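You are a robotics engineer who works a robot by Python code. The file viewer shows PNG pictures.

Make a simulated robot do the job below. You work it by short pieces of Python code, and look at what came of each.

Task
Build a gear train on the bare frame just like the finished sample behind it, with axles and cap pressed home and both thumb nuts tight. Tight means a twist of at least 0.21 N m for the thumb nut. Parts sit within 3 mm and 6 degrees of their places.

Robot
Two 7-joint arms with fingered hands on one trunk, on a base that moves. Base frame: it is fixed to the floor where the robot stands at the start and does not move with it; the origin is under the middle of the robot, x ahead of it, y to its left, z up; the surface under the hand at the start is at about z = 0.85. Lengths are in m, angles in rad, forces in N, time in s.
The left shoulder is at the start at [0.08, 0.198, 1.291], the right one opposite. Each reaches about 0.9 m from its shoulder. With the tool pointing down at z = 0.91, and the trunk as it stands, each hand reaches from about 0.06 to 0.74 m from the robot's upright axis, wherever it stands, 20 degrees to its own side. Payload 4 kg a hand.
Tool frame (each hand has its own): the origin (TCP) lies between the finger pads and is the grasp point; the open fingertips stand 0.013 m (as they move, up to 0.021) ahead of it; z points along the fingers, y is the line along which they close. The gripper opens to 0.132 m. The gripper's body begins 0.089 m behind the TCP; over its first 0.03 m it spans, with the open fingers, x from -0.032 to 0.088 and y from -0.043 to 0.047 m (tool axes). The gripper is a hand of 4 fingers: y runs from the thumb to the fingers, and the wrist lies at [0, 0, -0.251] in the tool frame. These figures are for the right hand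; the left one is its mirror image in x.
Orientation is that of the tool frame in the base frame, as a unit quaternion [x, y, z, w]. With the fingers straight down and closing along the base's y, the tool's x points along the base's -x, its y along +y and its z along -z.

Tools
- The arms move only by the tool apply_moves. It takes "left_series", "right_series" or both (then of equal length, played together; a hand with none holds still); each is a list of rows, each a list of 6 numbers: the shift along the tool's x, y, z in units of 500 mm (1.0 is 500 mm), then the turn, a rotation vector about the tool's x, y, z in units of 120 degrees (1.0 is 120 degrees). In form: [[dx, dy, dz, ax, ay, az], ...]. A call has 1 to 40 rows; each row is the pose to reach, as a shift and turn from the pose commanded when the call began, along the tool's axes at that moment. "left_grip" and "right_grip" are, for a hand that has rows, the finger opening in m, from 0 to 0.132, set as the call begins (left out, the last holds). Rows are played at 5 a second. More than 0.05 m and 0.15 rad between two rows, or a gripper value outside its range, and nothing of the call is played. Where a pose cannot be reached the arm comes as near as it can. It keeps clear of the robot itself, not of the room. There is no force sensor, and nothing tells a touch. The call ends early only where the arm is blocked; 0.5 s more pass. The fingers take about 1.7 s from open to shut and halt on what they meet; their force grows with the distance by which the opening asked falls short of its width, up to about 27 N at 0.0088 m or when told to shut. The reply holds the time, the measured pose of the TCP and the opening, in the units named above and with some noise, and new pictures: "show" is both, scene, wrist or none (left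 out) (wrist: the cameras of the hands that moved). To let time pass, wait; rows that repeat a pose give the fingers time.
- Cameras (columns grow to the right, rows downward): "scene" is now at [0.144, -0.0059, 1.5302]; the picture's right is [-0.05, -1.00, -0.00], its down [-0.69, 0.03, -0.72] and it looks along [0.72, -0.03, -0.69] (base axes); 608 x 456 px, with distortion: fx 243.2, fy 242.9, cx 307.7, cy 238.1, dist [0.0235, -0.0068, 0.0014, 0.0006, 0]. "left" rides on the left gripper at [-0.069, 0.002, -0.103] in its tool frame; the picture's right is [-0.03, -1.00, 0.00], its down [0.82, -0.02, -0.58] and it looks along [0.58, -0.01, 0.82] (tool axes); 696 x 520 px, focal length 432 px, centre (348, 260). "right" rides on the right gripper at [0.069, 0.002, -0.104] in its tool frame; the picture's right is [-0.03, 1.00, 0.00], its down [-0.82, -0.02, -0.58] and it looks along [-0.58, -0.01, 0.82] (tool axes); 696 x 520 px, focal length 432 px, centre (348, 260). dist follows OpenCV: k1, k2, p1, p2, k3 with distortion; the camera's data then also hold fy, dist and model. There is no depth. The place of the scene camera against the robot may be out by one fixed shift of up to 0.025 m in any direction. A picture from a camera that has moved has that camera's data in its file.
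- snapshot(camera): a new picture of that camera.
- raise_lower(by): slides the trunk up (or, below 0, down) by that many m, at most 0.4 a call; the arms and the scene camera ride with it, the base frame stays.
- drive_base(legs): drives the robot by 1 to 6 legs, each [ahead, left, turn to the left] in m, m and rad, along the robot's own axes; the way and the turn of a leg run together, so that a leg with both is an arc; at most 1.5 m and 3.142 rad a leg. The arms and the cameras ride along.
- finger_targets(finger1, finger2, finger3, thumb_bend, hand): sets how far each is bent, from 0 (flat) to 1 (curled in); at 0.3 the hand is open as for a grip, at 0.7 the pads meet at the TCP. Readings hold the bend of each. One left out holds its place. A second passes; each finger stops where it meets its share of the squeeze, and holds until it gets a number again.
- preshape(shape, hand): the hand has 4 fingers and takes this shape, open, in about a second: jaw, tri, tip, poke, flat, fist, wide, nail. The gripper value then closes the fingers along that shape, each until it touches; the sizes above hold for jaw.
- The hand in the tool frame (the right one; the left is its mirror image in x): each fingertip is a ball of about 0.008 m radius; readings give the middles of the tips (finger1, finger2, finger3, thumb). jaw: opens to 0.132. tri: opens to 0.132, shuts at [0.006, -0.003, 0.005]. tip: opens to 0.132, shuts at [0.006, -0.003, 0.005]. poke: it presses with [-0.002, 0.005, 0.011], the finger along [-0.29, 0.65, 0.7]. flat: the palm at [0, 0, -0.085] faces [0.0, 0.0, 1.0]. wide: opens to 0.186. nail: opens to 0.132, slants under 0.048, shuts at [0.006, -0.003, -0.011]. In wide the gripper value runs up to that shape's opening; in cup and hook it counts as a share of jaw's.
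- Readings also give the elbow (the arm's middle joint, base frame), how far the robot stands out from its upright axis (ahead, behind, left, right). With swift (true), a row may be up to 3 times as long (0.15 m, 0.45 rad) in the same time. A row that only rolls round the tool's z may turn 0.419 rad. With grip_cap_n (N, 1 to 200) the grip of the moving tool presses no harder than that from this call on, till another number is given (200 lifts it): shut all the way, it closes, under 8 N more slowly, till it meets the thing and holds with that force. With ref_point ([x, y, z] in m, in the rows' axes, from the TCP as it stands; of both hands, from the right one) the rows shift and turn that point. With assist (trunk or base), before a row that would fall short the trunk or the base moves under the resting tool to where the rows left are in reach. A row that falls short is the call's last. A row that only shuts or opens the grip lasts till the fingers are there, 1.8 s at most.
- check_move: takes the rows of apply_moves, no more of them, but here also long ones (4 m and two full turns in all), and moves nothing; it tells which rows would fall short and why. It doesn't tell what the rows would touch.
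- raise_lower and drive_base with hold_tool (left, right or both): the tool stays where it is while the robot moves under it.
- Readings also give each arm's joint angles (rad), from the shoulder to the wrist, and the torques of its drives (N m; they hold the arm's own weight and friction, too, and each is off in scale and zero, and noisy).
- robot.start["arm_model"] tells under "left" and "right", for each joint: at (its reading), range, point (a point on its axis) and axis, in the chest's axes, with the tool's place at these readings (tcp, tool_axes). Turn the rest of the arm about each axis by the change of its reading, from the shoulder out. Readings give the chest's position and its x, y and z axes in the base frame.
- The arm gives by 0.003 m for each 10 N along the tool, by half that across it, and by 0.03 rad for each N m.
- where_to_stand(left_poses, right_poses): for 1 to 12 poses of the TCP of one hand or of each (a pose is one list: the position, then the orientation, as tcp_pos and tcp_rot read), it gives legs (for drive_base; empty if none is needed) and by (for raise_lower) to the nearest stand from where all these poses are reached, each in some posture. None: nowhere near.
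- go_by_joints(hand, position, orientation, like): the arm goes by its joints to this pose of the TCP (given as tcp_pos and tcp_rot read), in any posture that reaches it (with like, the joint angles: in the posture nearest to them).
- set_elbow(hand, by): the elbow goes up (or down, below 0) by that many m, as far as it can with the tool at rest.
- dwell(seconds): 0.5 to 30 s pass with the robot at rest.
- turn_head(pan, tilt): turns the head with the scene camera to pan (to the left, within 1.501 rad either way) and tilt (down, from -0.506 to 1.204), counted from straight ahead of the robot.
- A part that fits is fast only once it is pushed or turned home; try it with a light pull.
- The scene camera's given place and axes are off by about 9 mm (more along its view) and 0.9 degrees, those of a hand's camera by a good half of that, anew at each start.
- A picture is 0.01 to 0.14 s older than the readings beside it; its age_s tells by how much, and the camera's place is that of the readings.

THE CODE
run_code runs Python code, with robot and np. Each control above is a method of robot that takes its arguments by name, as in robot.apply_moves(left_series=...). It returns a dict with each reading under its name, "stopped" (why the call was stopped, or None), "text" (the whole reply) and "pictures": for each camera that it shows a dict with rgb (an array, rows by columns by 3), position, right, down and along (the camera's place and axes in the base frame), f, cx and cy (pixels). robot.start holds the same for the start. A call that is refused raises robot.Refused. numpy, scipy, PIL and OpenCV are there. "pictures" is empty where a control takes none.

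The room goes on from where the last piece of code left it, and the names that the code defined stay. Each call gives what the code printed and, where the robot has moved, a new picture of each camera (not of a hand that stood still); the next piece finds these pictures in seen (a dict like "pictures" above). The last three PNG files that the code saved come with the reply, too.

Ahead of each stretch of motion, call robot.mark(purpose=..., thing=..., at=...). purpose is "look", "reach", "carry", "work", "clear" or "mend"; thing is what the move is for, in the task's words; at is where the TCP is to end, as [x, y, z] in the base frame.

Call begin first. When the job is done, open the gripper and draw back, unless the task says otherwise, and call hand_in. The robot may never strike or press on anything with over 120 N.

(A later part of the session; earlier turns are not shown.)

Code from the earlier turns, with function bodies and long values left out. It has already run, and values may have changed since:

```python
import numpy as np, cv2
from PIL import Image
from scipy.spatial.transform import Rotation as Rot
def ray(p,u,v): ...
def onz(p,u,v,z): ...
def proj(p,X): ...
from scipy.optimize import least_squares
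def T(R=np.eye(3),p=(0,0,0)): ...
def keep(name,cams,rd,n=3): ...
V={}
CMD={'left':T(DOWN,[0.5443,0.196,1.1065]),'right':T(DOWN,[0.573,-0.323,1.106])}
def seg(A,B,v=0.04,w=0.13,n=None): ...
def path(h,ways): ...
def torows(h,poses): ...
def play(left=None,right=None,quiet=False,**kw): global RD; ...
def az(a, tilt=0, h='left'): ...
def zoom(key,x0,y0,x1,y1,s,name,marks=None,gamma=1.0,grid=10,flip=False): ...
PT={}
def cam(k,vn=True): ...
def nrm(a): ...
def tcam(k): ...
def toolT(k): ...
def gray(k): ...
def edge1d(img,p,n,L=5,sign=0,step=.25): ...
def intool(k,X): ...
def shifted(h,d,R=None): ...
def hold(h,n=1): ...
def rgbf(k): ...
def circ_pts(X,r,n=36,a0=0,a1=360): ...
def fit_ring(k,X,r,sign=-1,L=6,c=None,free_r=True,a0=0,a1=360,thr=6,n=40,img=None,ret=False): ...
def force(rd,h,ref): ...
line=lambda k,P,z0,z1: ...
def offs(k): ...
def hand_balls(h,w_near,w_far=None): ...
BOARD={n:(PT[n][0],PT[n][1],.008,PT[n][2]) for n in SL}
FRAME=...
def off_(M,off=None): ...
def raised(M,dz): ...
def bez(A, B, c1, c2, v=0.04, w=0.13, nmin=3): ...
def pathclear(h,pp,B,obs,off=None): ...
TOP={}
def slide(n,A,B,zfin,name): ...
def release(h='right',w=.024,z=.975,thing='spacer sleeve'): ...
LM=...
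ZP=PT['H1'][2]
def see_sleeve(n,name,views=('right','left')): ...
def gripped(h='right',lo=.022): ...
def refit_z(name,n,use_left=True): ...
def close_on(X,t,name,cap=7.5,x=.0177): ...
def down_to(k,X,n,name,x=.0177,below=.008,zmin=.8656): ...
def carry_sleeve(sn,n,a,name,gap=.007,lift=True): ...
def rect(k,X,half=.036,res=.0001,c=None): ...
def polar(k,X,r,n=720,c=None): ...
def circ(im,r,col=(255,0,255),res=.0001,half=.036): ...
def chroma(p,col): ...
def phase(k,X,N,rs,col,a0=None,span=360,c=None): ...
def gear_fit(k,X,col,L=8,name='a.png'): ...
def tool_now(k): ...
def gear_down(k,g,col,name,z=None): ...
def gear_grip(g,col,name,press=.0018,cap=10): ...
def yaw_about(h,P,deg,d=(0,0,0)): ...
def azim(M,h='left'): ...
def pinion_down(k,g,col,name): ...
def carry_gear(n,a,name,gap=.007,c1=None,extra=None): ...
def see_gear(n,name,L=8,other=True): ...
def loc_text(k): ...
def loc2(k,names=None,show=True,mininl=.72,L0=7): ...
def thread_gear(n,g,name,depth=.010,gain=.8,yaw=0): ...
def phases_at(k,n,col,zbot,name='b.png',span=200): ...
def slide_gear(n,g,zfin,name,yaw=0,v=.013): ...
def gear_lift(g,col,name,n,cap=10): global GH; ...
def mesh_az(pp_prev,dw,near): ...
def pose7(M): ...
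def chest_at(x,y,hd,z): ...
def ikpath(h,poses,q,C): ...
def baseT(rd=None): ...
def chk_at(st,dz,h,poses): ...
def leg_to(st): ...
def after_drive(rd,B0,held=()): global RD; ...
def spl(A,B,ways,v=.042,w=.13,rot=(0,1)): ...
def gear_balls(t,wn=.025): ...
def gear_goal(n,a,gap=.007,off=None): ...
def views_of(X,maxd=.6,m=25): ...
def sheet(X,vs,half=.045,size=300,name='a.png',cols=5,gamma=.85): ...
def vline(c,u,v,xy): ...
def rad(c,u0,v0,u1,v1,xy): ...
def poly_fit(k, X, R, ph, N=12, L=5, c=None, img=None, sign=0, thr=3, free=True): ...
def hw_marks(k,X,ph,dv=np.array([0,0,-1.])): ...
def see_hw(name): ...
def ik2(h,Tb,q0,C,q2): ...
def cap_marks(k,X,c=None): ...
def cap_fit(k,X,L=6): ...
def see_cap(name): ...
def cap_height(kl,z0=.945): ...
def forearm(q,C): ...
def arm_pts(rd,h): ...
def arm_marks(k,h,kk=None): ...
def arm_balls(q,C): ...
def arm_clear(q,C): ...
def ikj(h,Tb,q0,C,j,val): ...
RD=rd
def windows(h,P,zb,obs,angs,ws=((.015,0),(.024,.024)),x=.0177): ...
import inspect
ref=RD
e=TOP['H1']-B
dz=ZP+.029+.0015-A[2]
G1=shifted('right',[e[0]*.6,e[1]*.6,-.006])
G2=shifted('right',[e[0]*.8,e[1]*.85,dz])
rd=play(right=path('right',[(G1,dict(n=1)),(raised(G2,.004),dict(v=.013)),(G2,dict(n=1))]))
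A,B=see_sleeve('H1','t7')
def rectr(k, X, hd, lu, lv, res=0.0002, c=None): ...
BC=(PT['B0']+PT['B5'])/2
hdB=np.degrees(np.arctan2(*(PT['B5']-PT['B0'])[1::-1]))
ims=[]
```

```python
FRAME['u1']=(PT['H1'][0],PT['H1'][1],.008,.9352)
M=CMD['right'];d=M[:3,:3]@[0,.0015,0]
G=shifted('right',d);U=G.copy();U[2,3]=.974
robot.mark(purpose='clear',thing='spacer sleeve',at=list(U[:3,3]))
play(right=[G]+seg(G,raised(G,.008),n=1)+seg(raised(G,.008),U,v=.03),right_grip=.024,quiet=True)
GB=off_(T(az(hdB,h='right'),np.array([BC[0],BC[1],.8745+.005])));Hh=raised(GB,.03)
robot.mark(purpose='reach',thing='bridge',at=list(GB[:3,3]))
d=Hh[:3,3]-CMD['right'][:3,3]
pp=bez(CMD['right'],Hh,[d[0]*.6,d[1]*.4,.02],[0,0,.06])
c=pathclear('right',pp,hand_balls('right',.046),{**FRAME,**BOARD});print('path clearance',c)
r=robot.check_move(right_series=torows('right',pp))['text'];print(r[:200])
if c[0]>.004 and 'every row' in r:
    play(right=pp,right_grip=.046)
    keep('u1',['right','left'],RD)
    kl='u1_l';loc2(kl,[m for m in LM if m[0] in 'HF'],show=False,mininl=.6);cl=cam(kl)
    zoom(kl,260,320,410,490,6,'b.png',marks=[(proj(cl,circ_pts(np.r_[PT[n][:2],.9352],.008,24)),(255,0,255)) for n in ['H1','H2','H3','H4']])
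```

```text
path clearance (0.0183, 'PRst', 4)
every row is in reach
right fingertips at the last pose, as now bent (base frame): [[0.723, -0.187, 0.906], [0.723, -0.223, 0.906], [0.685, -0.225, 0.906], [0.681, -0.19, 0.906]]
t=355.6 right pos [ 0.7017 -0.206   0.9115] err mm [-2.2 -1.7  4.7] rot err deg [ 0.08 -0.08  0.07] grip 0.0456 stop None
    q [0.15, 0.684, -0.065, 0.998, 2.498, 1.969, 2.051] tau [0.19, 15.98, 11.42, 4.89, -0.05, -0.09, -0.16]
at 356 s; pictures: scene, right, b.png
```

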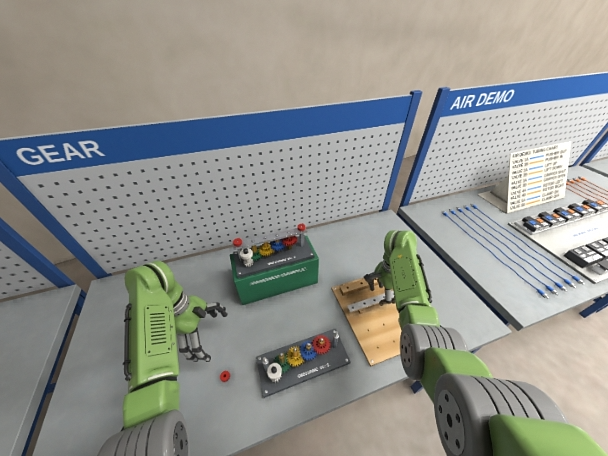

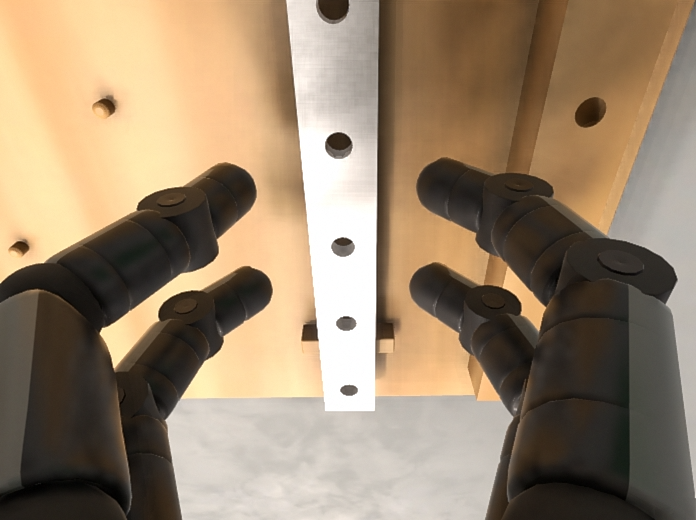

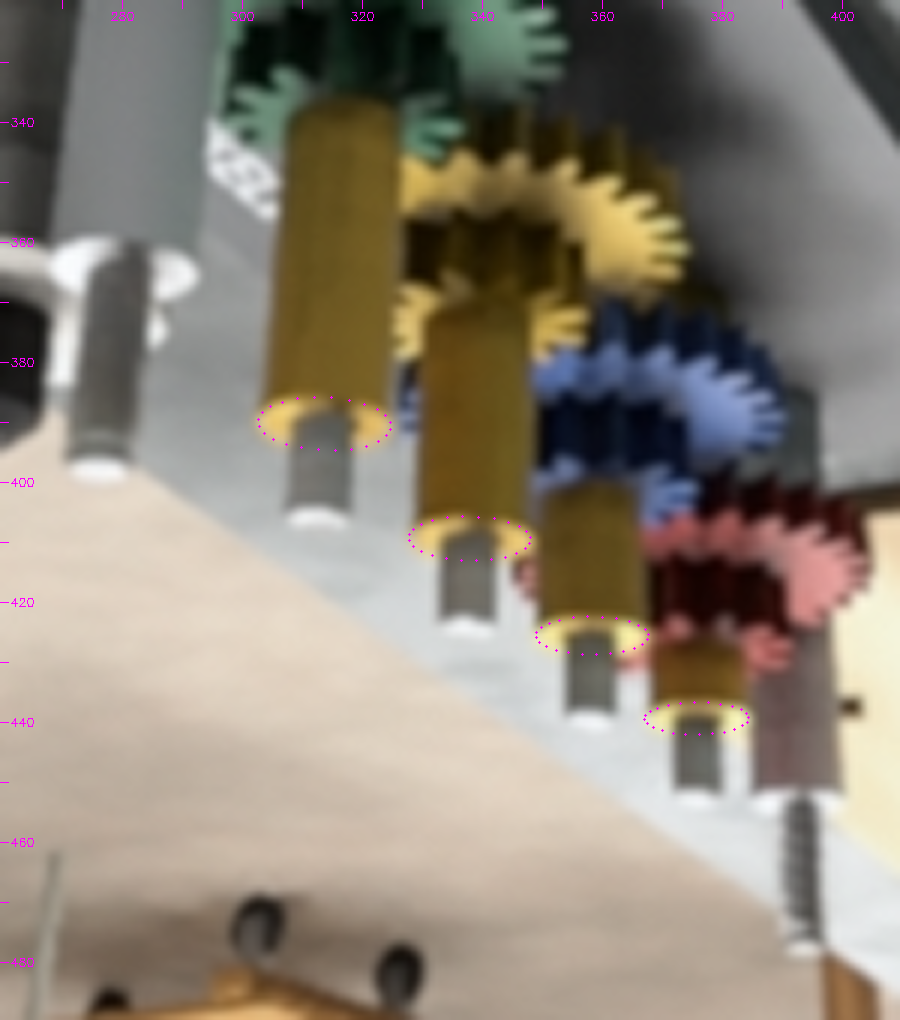

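```python
k='u1_r';Hs={}
for n in ['B2','B3','B4','B5']:
    o=fit_ring(k,PT[n],.0045,sign=0,L=7,free_r=True);Hs[n]=o;print(n,o['X'],round(o['r']*1000,2),o['inl'],intool(k,o['X']))
P=np.array([intool(k,Hs[n]['X']) for n in Hs]);print(np.linalg.norm(np.diff(P,axis=0),axis=1));pf=np.polyfit(P[:,0],P[:,1],1);print('angle',np.degrees(pf[0]),'y0',pf[1])
print(toolT(k)[:3,3],offs(k))
zoom(k,270,100,420,420,3,'a.png',marks=[(Hs[n]['E'],(0,255,0)) for n in Hs])
```

```text
B2 [ 0.701  -0.1841  0.8785] 4.57 1.0 [0.021  0.0004 0.0319]
B3 [ 0.7035 -0.2246  0.8785] 4.5 1.0 [-0.0196  0.0002  0.0319]
B4 [ 0.706  -0.2652  0.8785] 4.44 1.0 [-0.0603  0.0001  0.0319]
B5 [ 0.7088 -0.3113  0.8785] 4.37 1.0 [-0.1064 -0.0001  0.0318]
[0.0406 0.0407 0.0462]
angle 0.22908360974656486 y0 0.0002886776766394681
[ 0.702  -0.2051  0.9104] [-0.002  -0.0012  0.004 ]
at 356 s; pictures: a.png
```

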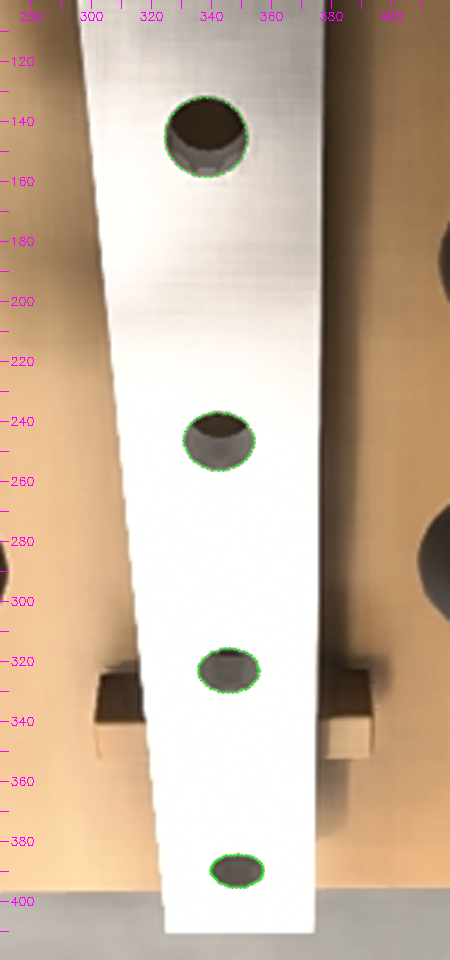

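```python
ref=RD;d=np.array([0,.0003,-.0315])
play(right=path('right',[(shifted('right',d*[1,1,.5]),dict(n=1)),(shifted('right',d),dict(n=3))]));print(force(RD,'right',ref))
keep('u2',['right'],RD)
BS=np.array([.108,.06135,.02045,-.02045,-.06135,-.108])
def bridge_fit(k,M0,idx=(2,3,4,5),L=6,free=(0,1,2,4,5),w0=None):
    # M0: bridge top-face frame in the tool (x along, z down); returns the refined one
    c=tcam(k);g=rgbf(k);M=M0.copy();a=np.linspace(0,2*np.pi,36,endpoint=False)
    def Mx(x): 
        v=np.zeros(6);v[list(free)]=x;return M0@T(Rot.from_rotvec(v[3:]).as_matrix(),v[:3])
    def back(M,uv):
        Mi=np.linalg.inv(M);o=(Mi@np.r_[c['position'],1])[:3];out=[]
        for u in uv:
            r=Mi[:3,:3]@ray(c,*u);out.append((o-r*o[2]/r[2])[:2])
        return np.array(out)
    x=np.zeros(len(free))
    for LL in (L,3,2):
        E=[];I=[]
        for i in idx:
            P=np.c_[BS[i]+.0045*np.cos(a),.0045*np.sin(a),0*a,1+0*a];U=proj(c,(P@M.T)[:,:3]);u0=proj(c,(M@[BS[i],0,0,1])[:3])[0]
            tg=np.roll(U,-1,0)-np.roll(U,1,0)
            for q,t_ in zip(U,tg):
                if not(8<q[0]<688 and 8<q[1]<512): continue
                nn=np.array([t_[1],-t_[0]])/nrm(t_);nn*=np.sign(nn@(q-u0));p,s_=edge1d(g,q,nn,LL,0)
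                if s_>5: E.append(p);I.append(i)
        E=np.array(E);I=np.array(I)
        def f(x):
            Q=back(Mx(x),E);return (np.hypot(Q[:,0]-BS[I],Q[:,1])-.0045)*1000
        o=least_squares(f,x,loss='cauchy',f_scale=.15,x_scale=[.001 if j<3 else .01 for j in free]);x=o.x;M=Mx(x)
    return M,E,[(i,round(float((np.abs(o.fun[I==i])<.3).sum()/36),2)) for i in idx]
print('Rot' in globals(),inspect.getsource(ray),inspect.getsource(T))
```

```text
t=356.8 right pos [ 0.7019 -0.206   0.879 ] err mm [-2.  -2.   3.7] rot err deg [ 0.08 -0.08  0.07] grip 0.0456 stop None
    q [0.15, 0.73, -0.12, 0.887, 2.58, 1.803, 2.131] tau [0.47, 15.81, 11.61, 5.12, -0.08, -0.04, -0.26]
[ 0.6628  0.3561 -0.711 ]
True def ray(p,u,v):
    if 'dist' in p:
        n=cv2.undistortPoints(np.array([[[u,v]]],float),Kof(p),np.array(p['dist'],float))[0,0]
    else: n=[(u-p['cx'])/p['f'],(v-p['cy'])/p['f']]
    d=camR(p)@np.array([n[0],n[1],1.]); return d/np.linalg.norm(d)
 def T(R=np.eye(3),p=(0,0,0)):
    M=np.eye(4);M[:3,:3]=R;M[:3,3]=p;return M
at 357 s; pictures: scene, right
```

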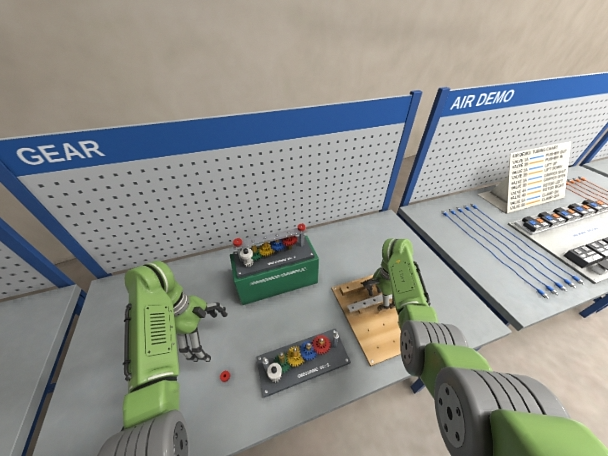

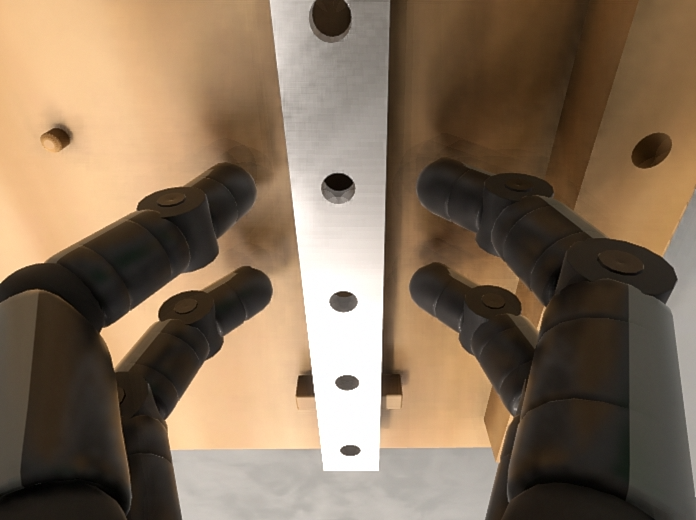

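```python
print(Rot)
def showM(M): return np.round(M[:3,3]*1000,2),np.round(np.degrees(Rot.from_matrix(M[:3,:3]).as_rotvec()),2)
MB,E,inl=bridge_fit('u2_r',T(np.eye(3),[0.0005,.0005,.0005]),idx=(1,2,3,4,5));print(showM(MB),inl,toolT('u2_r')[:3,3])
zoom('u2_r',260,0,420,480,2,'a.png',marks=[(E,(0,255,0))])
```

```text
<class 'scipy.spatial.transform._rotation.Rotation'>
(array([0.18, 0.95, 0.45]), array([ 0.  , -0.06,  0.19])) [(1, 0.67), (2, 1.0), (3, 1.0), (4, 1.0), (5, 0.94)] [ 0.7008 -0.2056  0.8793]
at 357 s; pictures: a.png
```

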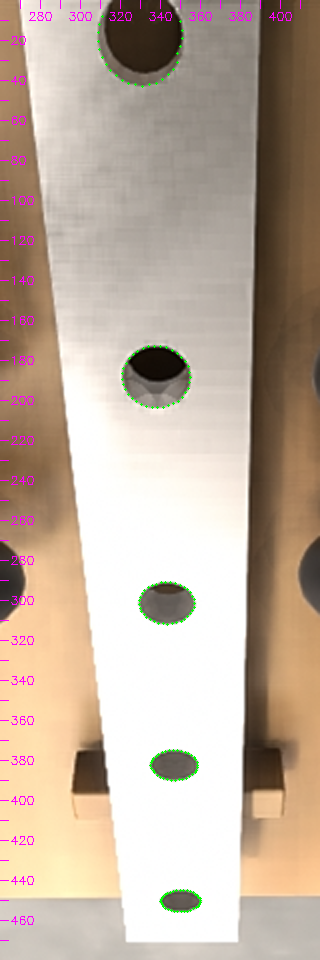

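```python
rd=play(right=hold('right',4),right_grip=0.0,grip_cap_n=18);print(rd['right_fingertips'])
keep('u3',['right'],RD);MB,E,inl=bridge_fit('u3_r',MB,idx=(1,2,3,4,5));print(showM(MB),inl,toolT('u3_r')[:3,3])
```

```text
t=358.6 right pos [ 0.7019 -0.206   0.8791] err mm [-2.  -2.   3.8] rot err deg [ 0.08 -0.08  0.07] grip 0.0206 stop None
    q [0.15, 0.73, -0.12, 0.888, 2.58, 1.803, 2.131] tau [0.57, 16.73, 11.41, 5.06, -0.05, -0.18, -0.14]
[[0.0184, 0.0196, 0.005], [-0.018, 0.0204, 0.0051], [-0.0169, -0.016, 0.0036], [0.0187, -0.0152, 0.0055]]
(array([0.25, 2.05, 0.14]), array([ 0.  , -0.43,  0.97])) [(1, 0.64), (2, 1.0), (3, 1.0), (4, 1.0), (5, 1.0)] [ 0.7008 -0.2056  0.8794]
at 359 s; pictures: scene, right
```

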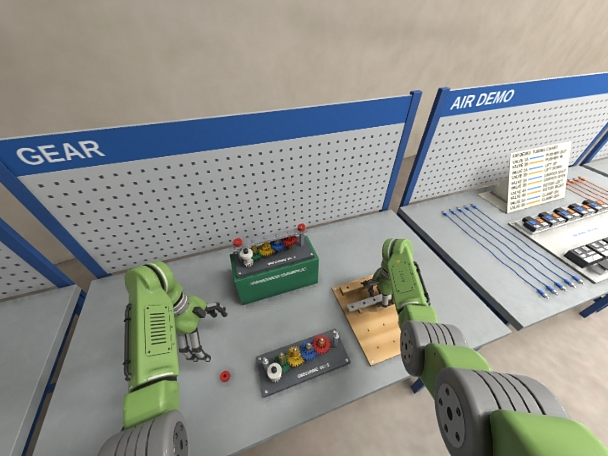

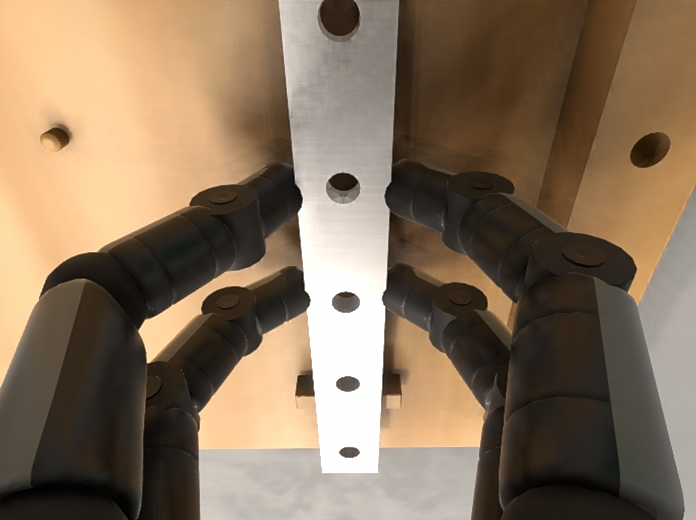

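```python
robot.mark(purpose='carry',thing='bridge',at=[0.5866,0.118,0.944])
ref=RD;rd=play(right=path('right',[(shifted('right',[0,0,.006]),dict(n=1)),(shifted('right',[0,0,.024]),dict(n=2))]));print(rd['right_fingertips'],force(RD,'right',ref))
keep('u4',['right'],RD);MB,E,inl=bridge_fit('u4_r',MB,idx=(1,2,3,4,5));print(showM(MB),inl,toolT('u4_r')[:3,3],offs('u4_r'))
MB6,E,inl=bridge_fit('u4_r',MB,idx=(1,2,3,4,5),free=(0,1,2,3,4,5));print(showM(MB6),inl)
```

```text
t=359.7 right pos [ 0.7014 -0.2059  0.9022] err mm [-2.5 -1.9  2.9] rot err deg [ 0.09 -0.24  0.07] grip 0.0204 stop None
    q [0.148, 0.691, -0.073, 0.967, 2.52, 1.923, 2.073] tau [0.62, 15.9, 11.78, 5.57, -0.14, -0.03, -0.22]
[[0.0184, 0.0196, 0.005], [-0.018, 0.0204, 0.0051], [-0.0169, -0.016, 0.0036], [0.0187, -0.0152, 0.0055]] [ 1.6645 -0.0639 -1.3345]
(array([ 1.57,  2.11, -1.46]), array([-0.  , -0.11,  0.95])) [(1, 0.58), (2, 0.81), (3, 1.0), (4, 1.0), (5, 1.0)] [ 0.7025 -0.205   0.9035] [-0.0018 -0.0014  0.0037]
(array([ 1.57,  2.11, -1.45]), array([ 0.48, -0.11,  0.95])) [(1, 0.58), (2, 0.81), (3, 1.0), (4, 1.0), (5, 1.0)]
at 360 s; pictures: scene, right
```

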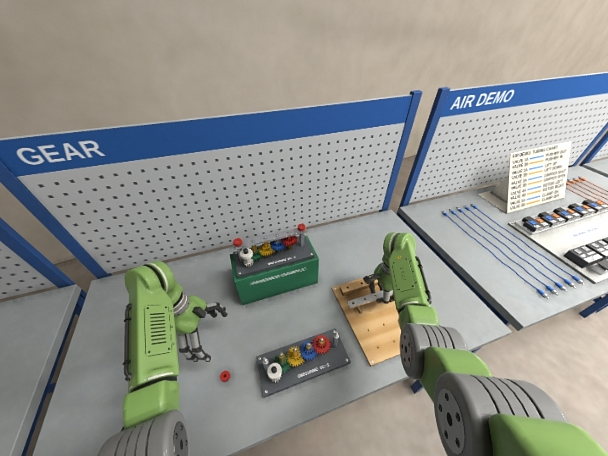

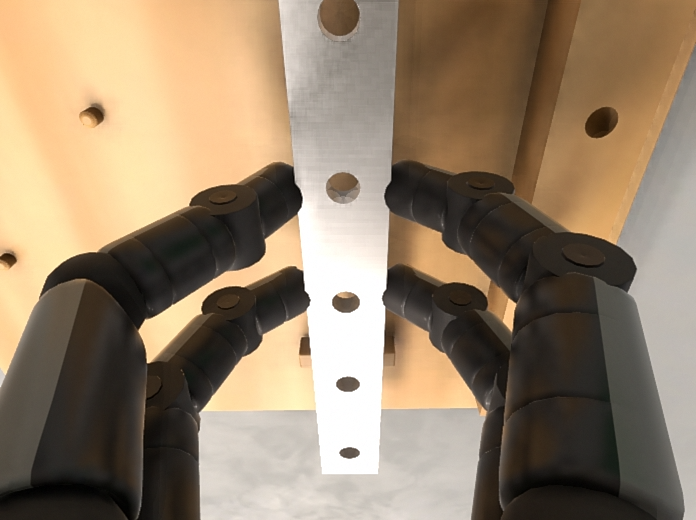

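```python
def bmarks(k,M,c=None,idx=range(6),z=0):
    c=c or tcam(k);a=np.linspace(0,2*np.pi,30,endpoint=False);P=[np.c_[BS[i]+.0045*np.cos(a),.0045*np.sin(a),0*a+z,1+0*a] for i in idx]
    s=np.linspace(-.125,.125,126);w=np.linspace(-.013,.013,14)
    for y in(-.013,.013): P.append(np.c_[s,0*s+y,0*s+z,1+0*s])
    for x in(-.125,.125): P.append(np.c_[0*w+x,w,0*w+z,1+0*w])
    return proj(c,(np.vstack(P)@M.T)[:,:3])
ims=[]
for k_,M_ in [('u3_r',T(Rot.from_rotvec(np.radians([0,-.43,.97])).as_matrix(),[.00025,.00205,.00014])),('u4_r',MB)]:
    U=bmarks(k_,M_)
    ims.append(np.vstack([zoom(k_,300,v0,380,v0+50,7,None,marks=[(U,(255,0,0))]) for v0 in(0,162,430)]))
Image.fromarray(np.hstack(ims)).save('a.png')
```

```text
at 360 s; pictures: a.png
```

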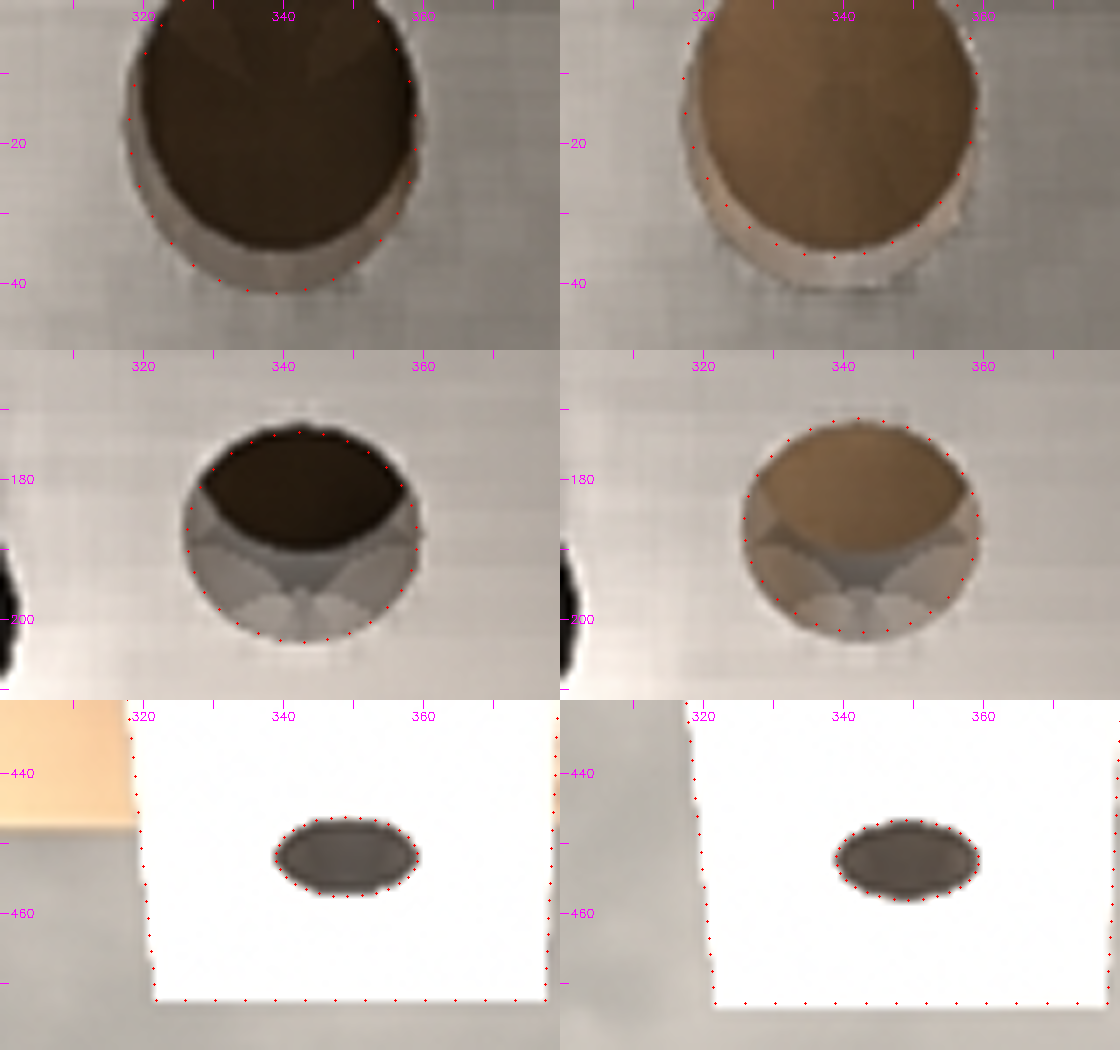

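```python
def bfit2(k,M0,feats,c=None,L=3,free=(0,1,2,4,5),zb=.008,fit_zb=False,prior=None):
    c=c or tcam(k);g=rgbf(k);nf=len(free)
    def Mx(x):
        v=np.zeros(6);v[list(free)]=x[:nf];return M0@T(Rot.from_rotvec(v[3:]).as_matrix(),v[:3])
    def pts(ft,zb):
        if ft[0] in'tb':
            a=np.radians(np.linspace(ft[2],ft[3],max(6,int((ft[3]-ft[2])/10))));z=0 if ft[0]=='t' else zb
            return np.c_[BS[ft[1]]+.0045*np.cos(a),.0045*np.sin(a),0*a+z],np.c_[-np.sin(a),np.cos(a),0*a]
        if ft[0] in 'sS':
            s=np.arange(ft[2],ft[3],.003);return np.c_[s,0*s+ft[1]*.013,0*s+(0 if ft[0]=='s' else .008)],np.c_[1+0*s,0*s,0*s]
        w=np.linspace(-.011,.011,12);return np.c_[0*w+ft[1]*.125,w,0*w+(0 if ft[0]=='e' else .008)],np.c_[0*w,1+0*w,0*w]
    def pr(M,P): return proj(c,P@M[:3,:3].T+M[:3,3])
    x=np.r_[np.zeros(nf),[zb] if fit_zb else []]
    for LL in(L,2,2):
        M=Mx(x);z=x[-1] if fit_zb else zb;D=[]
        for j,ft in enumerate(feats):
            P,Tg=pts(ft,z);U=pr(M,P);t_=pr(M,P+Tg*1e-4)-U;N=np.c_[t_[:,1],-t_[:,0]]/np.linalg.norm(t_,axis=1)[:,None]
            for i,(q,nn) in enumerate(zip(U,N)):
                if not(4<q[0]<691 and 4<q[1]<515): continue
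                p,s_=edge1d(g,q,nn,LL,0)
                if s_>4: D.append((j,i,*p,*nn))
        D=np.array(D);J=D[:,0].astype(int);I=D[:,1].astype(int)
        def f(x):
            M=Mx(x);z=x[-1] if fit_zb else zb;Us=[pr(M,pts(ft,z)[0]) for ft in feats];U=np.array([Us[j][i] for j,i in zip(J,I)])
            r=((D[:,2:4]-U)*D[:,4:6]).sum(1)
            return r if prior is None else np.r_[r,x[:nf]/np.array(prior)*.3]
        o=least_squares(f,x,loss='cauchy',f_scale=.5,x_scale=[.001 if j<3 else .01 for j in free]+([.001] if fit_zb else []));x=o.x
    r=o.fun[:len(J)]
    return Mx(x),D[:,2:4],[(ft[:2],int((J==j).sum()),round(float(np.median(r[J==j])),2) if (J==j).any() else None) for j,ft in enumerate(feats)],(x[-1] if fit_zb else zb)
FE=[('b',1,110,250),('t',2,0,350),('b',2,130,230),('t',3,0,350),('t',4,0,350),('t',5,0,350),('e',-1),('s',1,-.122,-.04),('s',-1,-.122,-.04),('s',1,.033,.064),('s',-1,.033,.064)]
M3=T(Rot.from_rotvec(np.radians([0,-.43,.97])).as_matrix(),[.00025,.00205,.00014])
for k_,M_ in[('u2_r',T(Rot.from_rotvec(np.radians([0,-.06,.19])).as_matrix(),[.00018,.00095,.00045])),('u3_r',M3),('u4_r',M3)]:
    M,E,rs,zb=bfit2(k_,M_,FE+([('t',1,110,250)] if k_!='u4_r' else []),fit_zb=(k_!='u4_r'),zb=.008);print(k_,showM(M),round(zb*1000,2),rs)
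MB=M
```

```text
u2_r (array([0.16, 1.  , 0.51]), array([ 0.  , -0.15,  0.23])) 8.09 [(('b', 1), 14, -0.13), (('t', 2), 35, 0.53), (('b', 2), 10, 0.05), (('t', 3), 35, 0.09), (('t', 4), 35, -0.12), (('t', 5), 35, -0.26), (('e', -1), 12, -0.1), (('s', 1), 28, -0.35), (('s', -1), 28, 0.35), (('s', 1), 11, 0.02), (('s', -1), 11, -0.09), (('t', 1), 14, 0.39)]
u3_r (array([0.28, 2.07, 0.11]), array([-0.  , -0.44,  0.99])) 8.13 [(('b', 1), 14, -0.22), (('t', 2), 35, 0.58), (('b', 2), 10, 0.06), (('t', 3), 35, 0.18), (('t', 4), 35, 0.03), (('t', 5), 35, -0.21), (('e', -1), 12, -0.05), (('s', 1), 28, -0.16), (('s', -1), 28, 0.25), (('s', 1), 11, 0.0), (('s', -1), 11, -0.12), (('t', 1), 14, 0.41)]
u4_r (array([0.33, 2.05, 0.2 ]), array([ 0.  , -0.68,  0.95])) 8.0 [(('b', 1), 14, -0.04), (('t', 2), 35, 0.65), (('b', 2), 9, 0.24), (('t', 3), 35, 0.17), (('t', 4), 35, -0.07), (('t', 5), 35, -0.1), (('e', -1), 12, -0.21), (('s', 1), 28, -0.1), (('s', -1), 28, 0.17), (('s', 1), 11, 0.2), (('s', -1), 11, -0.23)]
at 360 s; pictures: none, as the robot has not moved
```

```python
PLx=np.array([.5797,.2258,0]);PRx=np.array([.5934,.0102,0]);ex=(PLx-PRx)/nrm(PLx-PRx);ez=np.array([0,0,-1.]);RBW=np.c_[ex,np.cross(ez,ex),ez];CW=(PLx+PRx)/2
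print(nrm(PLx-PRx),[round((PT[n]-CW)[:2]@ex[:2]*1000,2) for n in['H1','H2','H3','H4']],[round((PT[n]-CW)[:2]@RBW[:2,1]*1000,2) for n in['H1','H2','H3','H4']])
def WB(ztop): return T(RBW,CW+[0,0,ztop])
OFF=np.array([-.0015,-.0008,.0028])
G=off_(WB(.9576+.008+.005)@np.linalg.inv(MB));A0=CMD['right']
pp=spl(A0,G,[A0[:3,3]+[-.006,.008,.06],[.66,-.08,.998],[.60,.085,.995]],v=.035)
Bb=np.array([[x,y,.004,.0065] for x in np.arange(-.122,.123,.006) for y in(-.007,.002,.011)])
Bs=np.vstack([hand_balls('right',.026),Bb])
BOARD={k_:v for k_,v in BOARD.items() if not k_.startswith('br')}
print(len(pp),pathclear('right',pp[:-2],Bs,{**FRAME,**BOARD}),np.round([p[:3,3] for p in pp],3))
r=robot.check_move(right_series=torows('right',pp))['text'];print(r[:100])
print(cam('u1_l')['position'])
```

```text
0.2160348351539631 [np.float64(61.46), np.float64(20.47), np.float64(-20.51), np.float64(-61.48)] [np.float64(0.07), np.float64(0.05), np.float64(0.03), np.float64(0.02)]
13 (0.027399999999999997, 'sup1', 0) [[ 0.703 -0.205  0.92 ]
 [ 0.699 -0.2    0.953]
 [ 0.691 -0.175  0.975]
 [ 0.681 -0.144  0.987]
 [ 0.671 -0.112  0.994]
 [ 0.66  -0.08   0.998]
 [ 0.649 -0.047  1.001]
 [ 0.637 -0.015  1.003]
 [ 0.626  0.017  1.004]
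 [ 0.614  0.05   1.002]
 [ 0.601  0.081  0.996]
 [ 0.59   0.109  0.979]
 [ 0.586  0.118  0.968]]
every row is in reach
right fingertips at the last pose, as now bent (base frame): [[0.603, 0.136, 0
[0.7131 0.4524 1.0597]
at 360 s; pictures: scene
```

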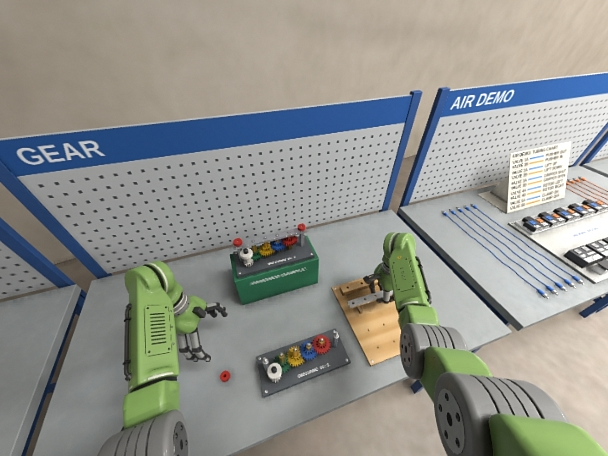

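```python
pp=spl(A0,raised(G,.004),[A0[:3,3]+[-.006,.008,.06],[.66,-.08,.998],[.60,.085,.995]],v=.035)+[G]
rd=play(right=pp);print(rd['right_fingertips'])
keep('u5',['right','left'],RD)
kr,kl='u5_r','u5_l';loc2(kr,[m for m in LM if m[0] in 'F']);loc2(kl,[m for m in LM if m[0] in 'HF'],mininl=.6)
M,E,rs,zb=bfit2(kr,MB,FE);print(showM(M),rs)
W=toolT(kr)@M;D=np.linalg.inv(WB(.9656))@W;print('bridge vs stud-top pose',showM(D))
zoom(kl,200,320,460,500,5,'b.png',marks=[(bmarks(kl,W,c=cam(kl)),(255,0,0))]+[line(kl,PT['PL'],.936,.9576)])
zoom(kr,280,0,400,220,5,'a.png',marks=[(bmarks(kr,M),(255,0,0))]+[(proj(cam(kr),circ_pts(TOP[n],.003,20)),(0,255,0)) for n in['H1','H2']])
```

```text
t=363.6 right pos [0.5845 0.1168 0.9699] err mm [-1.5 -1.5  1.9] rot err deg [-0.19 -0.19  0.03] grip 0.0203 stop None
    q [-0.527, -0.072, 0.616, 1.415, 2.122, 2.555, 2.334] tau [0.33, 9.51, 11.09, 5.12, -0.07, -0.05, -0.21]
[[0.0184, 0.0196, 0.005], [-0.0172, 0.0197, 0.0048], [-0.0181, -0.0154, 0.0047], [0.0187, -0.0152, 0.0055]]
u5_r [] ['X_a'] res 0.01 vn [ 0.2 -0.3 -0.1  0.2  0.1  0.1]
u5_l ['Ffl', 'Fbl'] [] res 0.28 vn [-1.2 -0.4  0.1  0.6 -1.2  0.3]
(array([0.35, 2.01, 0.19]), array([ 0.  , -0.57,  1.08])) [(('b', 1), 14, 0.15), (('t', 2), 35, 0.46), (('b', 2), 10, 0.13), (('t', 3), 35, 0.09), (('t', 4), 35, -0.08), (('t', 5), 35, -0.19), (('e', -1), 12, -0.28), (('s', 1), 28, -0.06), (('s', -1), 28, 0.09), (('s', 1), 11, 0.08), (('s', -1), 11, -0.14)]
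bridge vs stud-top pose (array([-1.59,  0.21, -4.07]), array([ 0.02, -0.03, -0.04]))
at 364 s; pictures: scene, right, b.png, a.png
```

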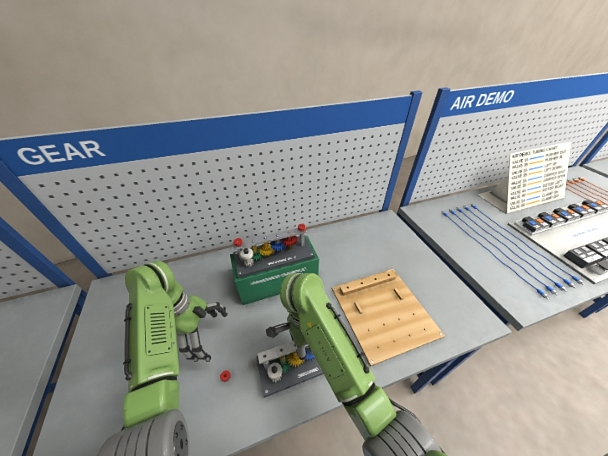

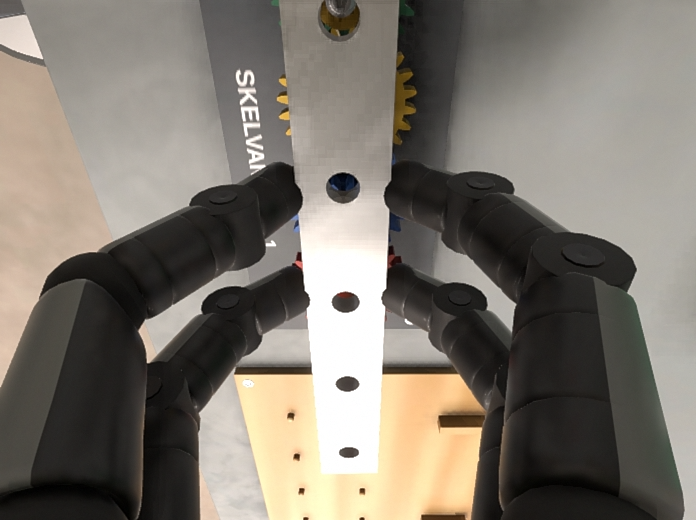

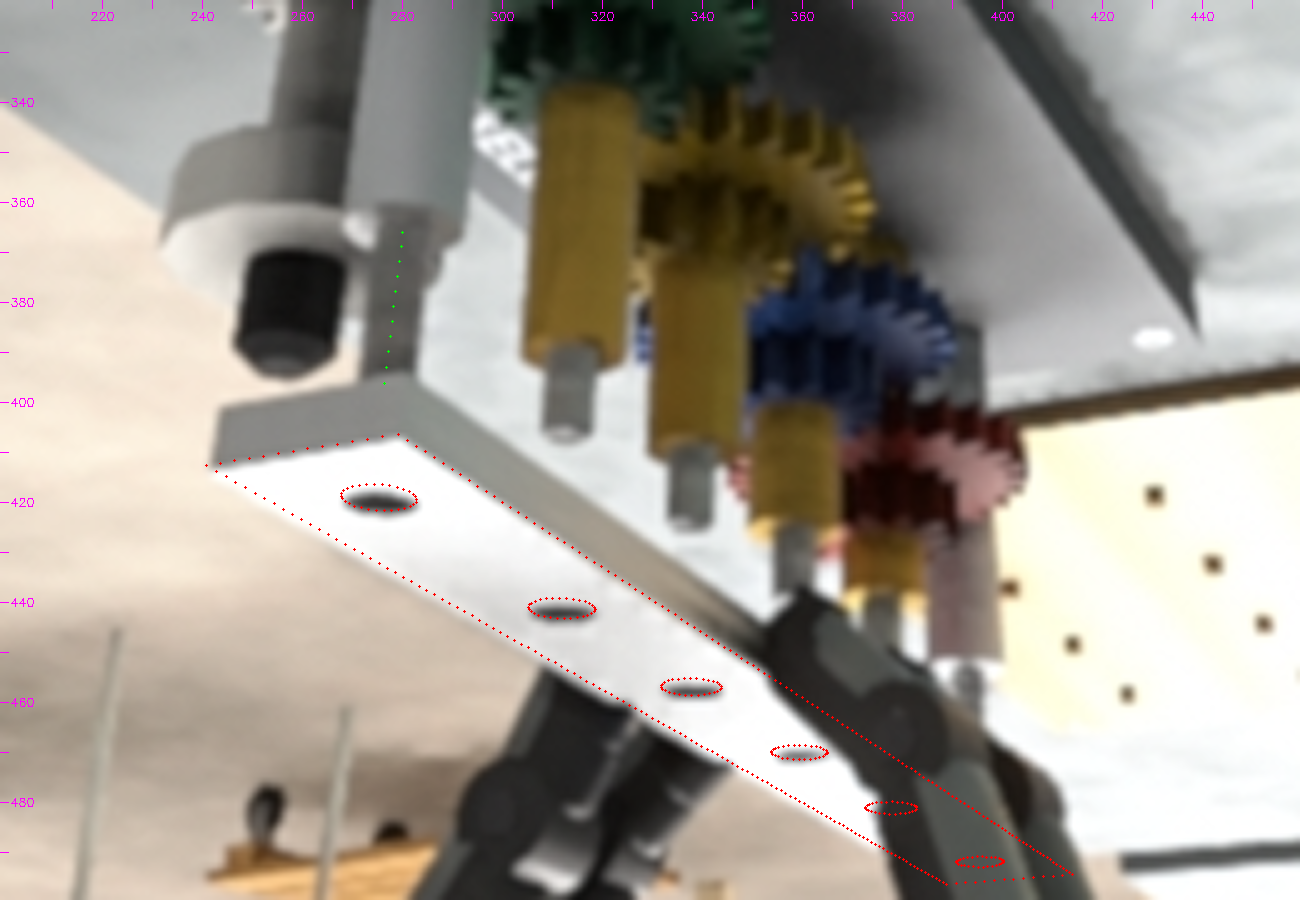

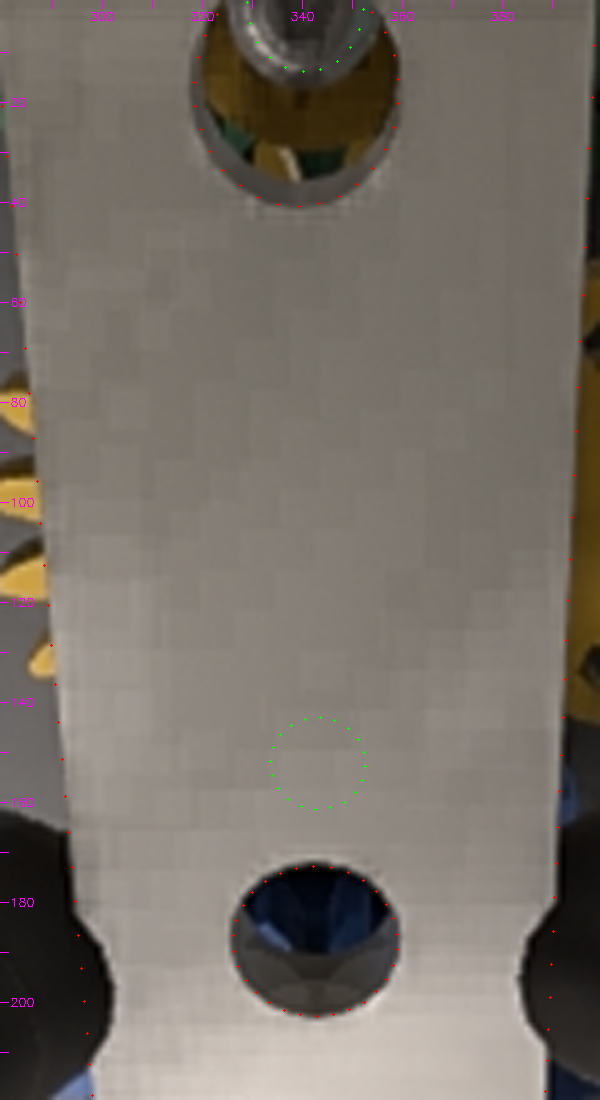

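```python
def axle_in_hole(kr,M,W):
    # centre of axle 1 seen through hole B1, in the bridge's frame
    c=cam(kr);g=rgbf(kr);X=np.r_[PT['H1'][:2],.9461];X0=X.copy()
    for LL in(5,3,2):
        a=np.radians(np.linspace(0,360,72,endpoint=False));P=X+np.c_[.00375*np.cos(a),.00375*np.sin(a),0*a];U=proj(c,P);u0=proj(c,X)[0];E=[]
        for q in U:
            if q[1]<2.5: continue
            p,s_=edge1d(g,q,(q-u0)/nrm(q-u0),LL,0)
            if s_>4 and p[1]>.5: E.append(p)
        Q=np.array([onz(c,*p,X[2])[:2] for p in E]);o=least_squares(lambda x:(np.linalg.norm(Q-x,axis=1)-.00375)*1000,X[:2],loss='cauchy',f_scale=.1);X=np.r_[o.x,X[2]]
    b=(np.linalg.inv(W)@np.r_[X,1])[:3]-[.06146,0,0]
    return b,np.array(E),float((np.abs(o.fun)<.2).mean()),len(E)
def vedges(k,P,r,z0,z1,n=8):
    # lateral offset (px) of a vertical cylinder against its model place
    c=cam(k);g=rgbf(k);out=[]
    for z in np.linspace(z0,z1,n):
        X=np.r_[P[:2],z];v=X-c['position'];s=np.array([-v[1],v[0],0]);s/=nrm(s);e=[]
        for sg in(-1,1):
            q=proj(c,X+sg*r*s)[0];nn=np.array([1.,0]);p,s_=edge1d(g,q,nn,2.5,0);e.append(p[0]-q[0] if s_>3 else np.nan)
        out.append(np.mean(e))
    return np.nanmedian(out)
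def hole_px(k,W,i,z=0):
    c=cam(k);u=proj(c,(W@[BS[i],0,z,1])[:3])[0];a=np.linspace(0,2*np.pi,24);U=proj(c,(np.c_[BS[i]+.0045*np.cos(a),.0045*np.sin(a),0*a+z,1+0*a]@W.T)[:,:3])
    hw,hh=np.ptp(U[:,0])/2+2.5,np.ptp(U[:,1])/2+1.8;xs,ys=np.meshgrid(np.arange(-hw,hw+.01,.25),np.arange(-hh,hh+.01,.25))
    g=cv2.remap(gray(k).astype(np.float32),(u[0]+xs).astype(np.float32),(u[1]+ys).astype(np.float32),cv2.INTER_LINEAR);m=(xs/hw)**2+(ys/hh)**2<1
    w=np.clip(np.percentile(g[m],85)-g-8,0,None)*m
    return np.array([(w*xs).sum(),(w*ys).sum()])/w.sum()
def see_bridge(name,new=True,ztop=.9656):
    global MB
    if new: keep(name,['right','left'],RD)
    kr,kl=name+'_r',name+'_l';loc2(kr,[m for m in LM if m[0] in 'F'],show=False);loc2(kl,[m for m in LM if m[0] in 'HF'],mininl=.6,show=False)
    M,E,rs,zb=bfit2(kr,MB,FE,L=4);MB=M;W=toolT(kr)@M;D=np.linalg.inv(WB(ztop))@W
    print('in hand',showM(M),'max res',max(abs(r[2] or 0) for r in rs));print('vs goal (along to PL, lateral, down)',showM(D),'off',offs(kr))
    b,Ea,inl,n_=axle_in_hole(kr,M,W);print('hole-axle1 (along, lateral) mm',np.round(-b[:2]*1000,2),inl,n_)
    cl=cam(kl)
    st=[vedges(kl,PT['PL'],.004,.939,.95),vedges(kl,PT['H1'],.00375,.938,.945),vedges(kl,PT['H2'],.00375,.938,.945),vedges(kl,PT['H3'],.00375,.938,.944)]
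    hp=[hole_px(kl,W,i) for i in range(4)];print('left: pins du',np.round(st,2),'holes du,dv',np.round(hp,2).tolist())
    zoom(kl,220,340,430,500,6,'b.png',marks=[(bmarks(kl,W,c=cl),(255,0,0))]+[line(kl,PT[n],.936,.9576) for n in('PL','PR')])
    zoom(kr,305,0,375,50,8,'a.png',marks=[(bmarks(kr,M),(255,0,0)),(Ea,(0,255,0))])
    return W,D,b
W,D,b=see_bridge('u5',False)
```

```text
in hand (array([0.35, 2.01, 0.19]), array([ 0.  , -0.57,  1.08])) max res 0.46
vs goal (along to PL, lateral, down) (array([-1.59,  0.21, -4.06]), array([ 0.02, -0.03, -0.04])) off [-0.0013 -0.002   0.0019]
hole-axle1 (along, lateral) mm [-1.85 -0.33] 0.8125 32
left: pins du [ 0.19  0.09 -0.02  0.1 ] holes du,dv [[0.24, 1.21], [0.09, 1.1], [-0.06, 0.94], [1.88, 0.32]]
at 364 s; pictures: b.png, a.png
```

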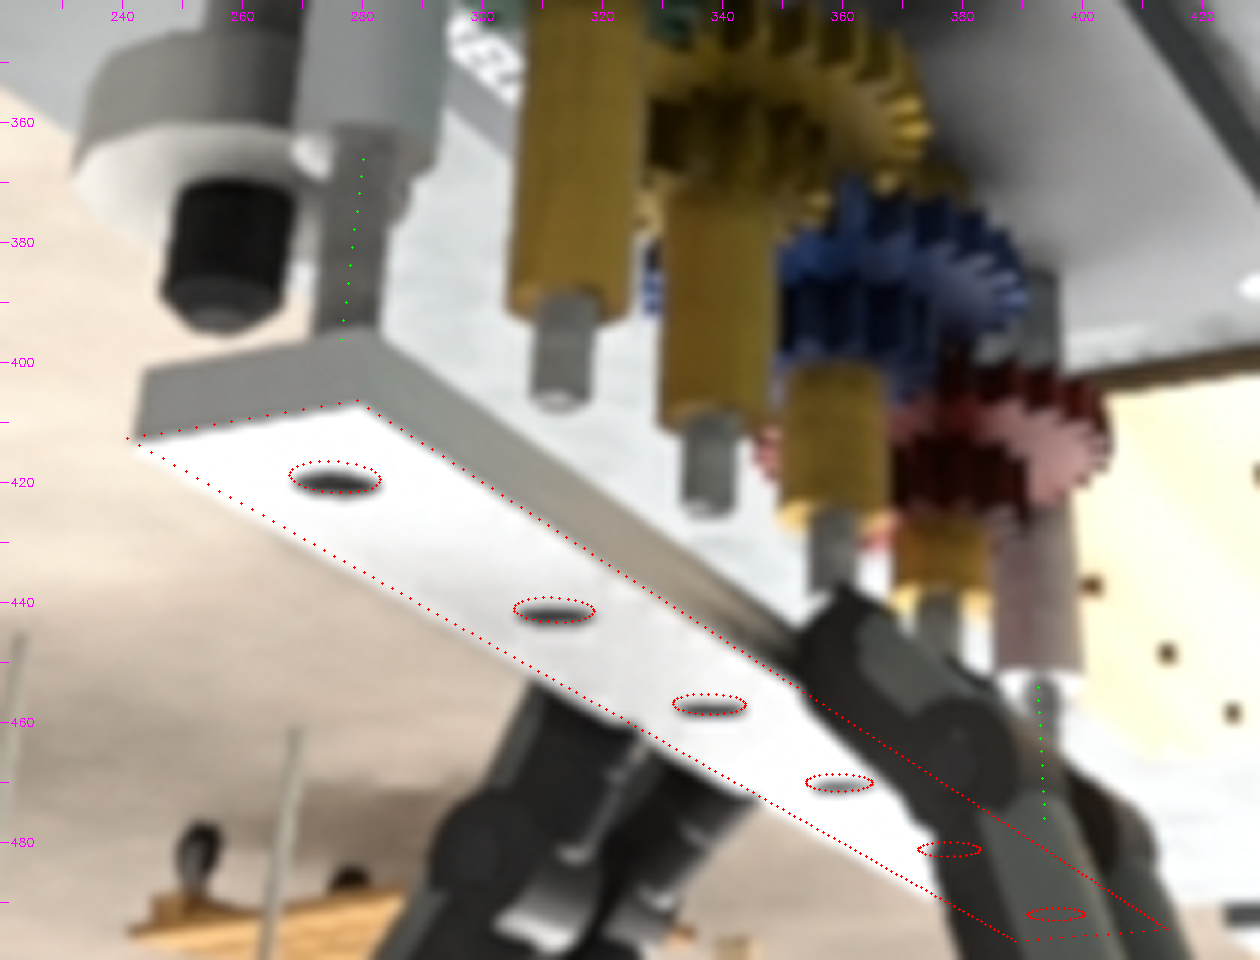

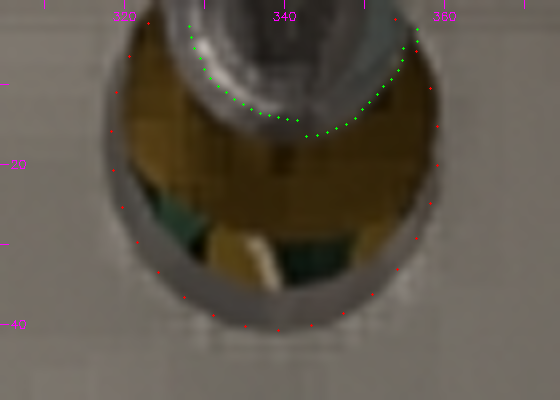

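```python
src=inspect.getsource(axle_in_hole).replace("g=rgbf(kr)","g=rgbf(kr);g=g[...,0]-g[...,2]").replace("LL,0)","LL,1)").replace("s_>4","s_>2")
exec(src)
b,Ea,inl,n_=axle_in_hole('u5_r',MB,W);print(np.round(-b[:2]*1000,2),inl,n_)
zoom('u5_r',305,0,375,50,8,'c.png',marks=[(Ea,(0,255,0))])
d=RBW@np.array([.0016,-.0001,.0027])
ref=RD;rd=play(right=path('right',[(shifted('right',d),dict(n=1))]))
W,D,b=see_bridge('u6')
```

```text
[-1.37  0.23] 1.0 34
t=364.1 right pos [0.5845 0.1168 0.9685] err mm [-1.3 -3.1  3.2] rot err deg [-0.27 -0.11  0.2 ] grip 0.02 stop None
    q [-0.534, -0.066, 0.606, 1.415, 2.128, 2.546, 2.344] tau [0.31, 9.43, 11.35, 5.39, 0.03, -0.11, -0.15]
in hand (array([0.4 , 1.9 , 0.23]), array([-0.  , -0.39,  1.49])) max res 0.44
vs goal (along to PL, lateral, down) (array([ 0.43, -0.1 , -3.18]), array([-0.01,  0.11,  0.4 ])) off [-0.0013 -0.0024  0.0035]
hole-axle1 (along, lateral) mm [0.64 0.23] 0.7659574468085106 47
left: pins du [ 0.21  0.12 -0.01  0.39] holes du,dv [[0.56, 0.07], [0.21, -0.15], [0.08, -0.15], [0.65, -0.21]]
at 364 s; pictures: scene, c.png, b.png, a.png
```

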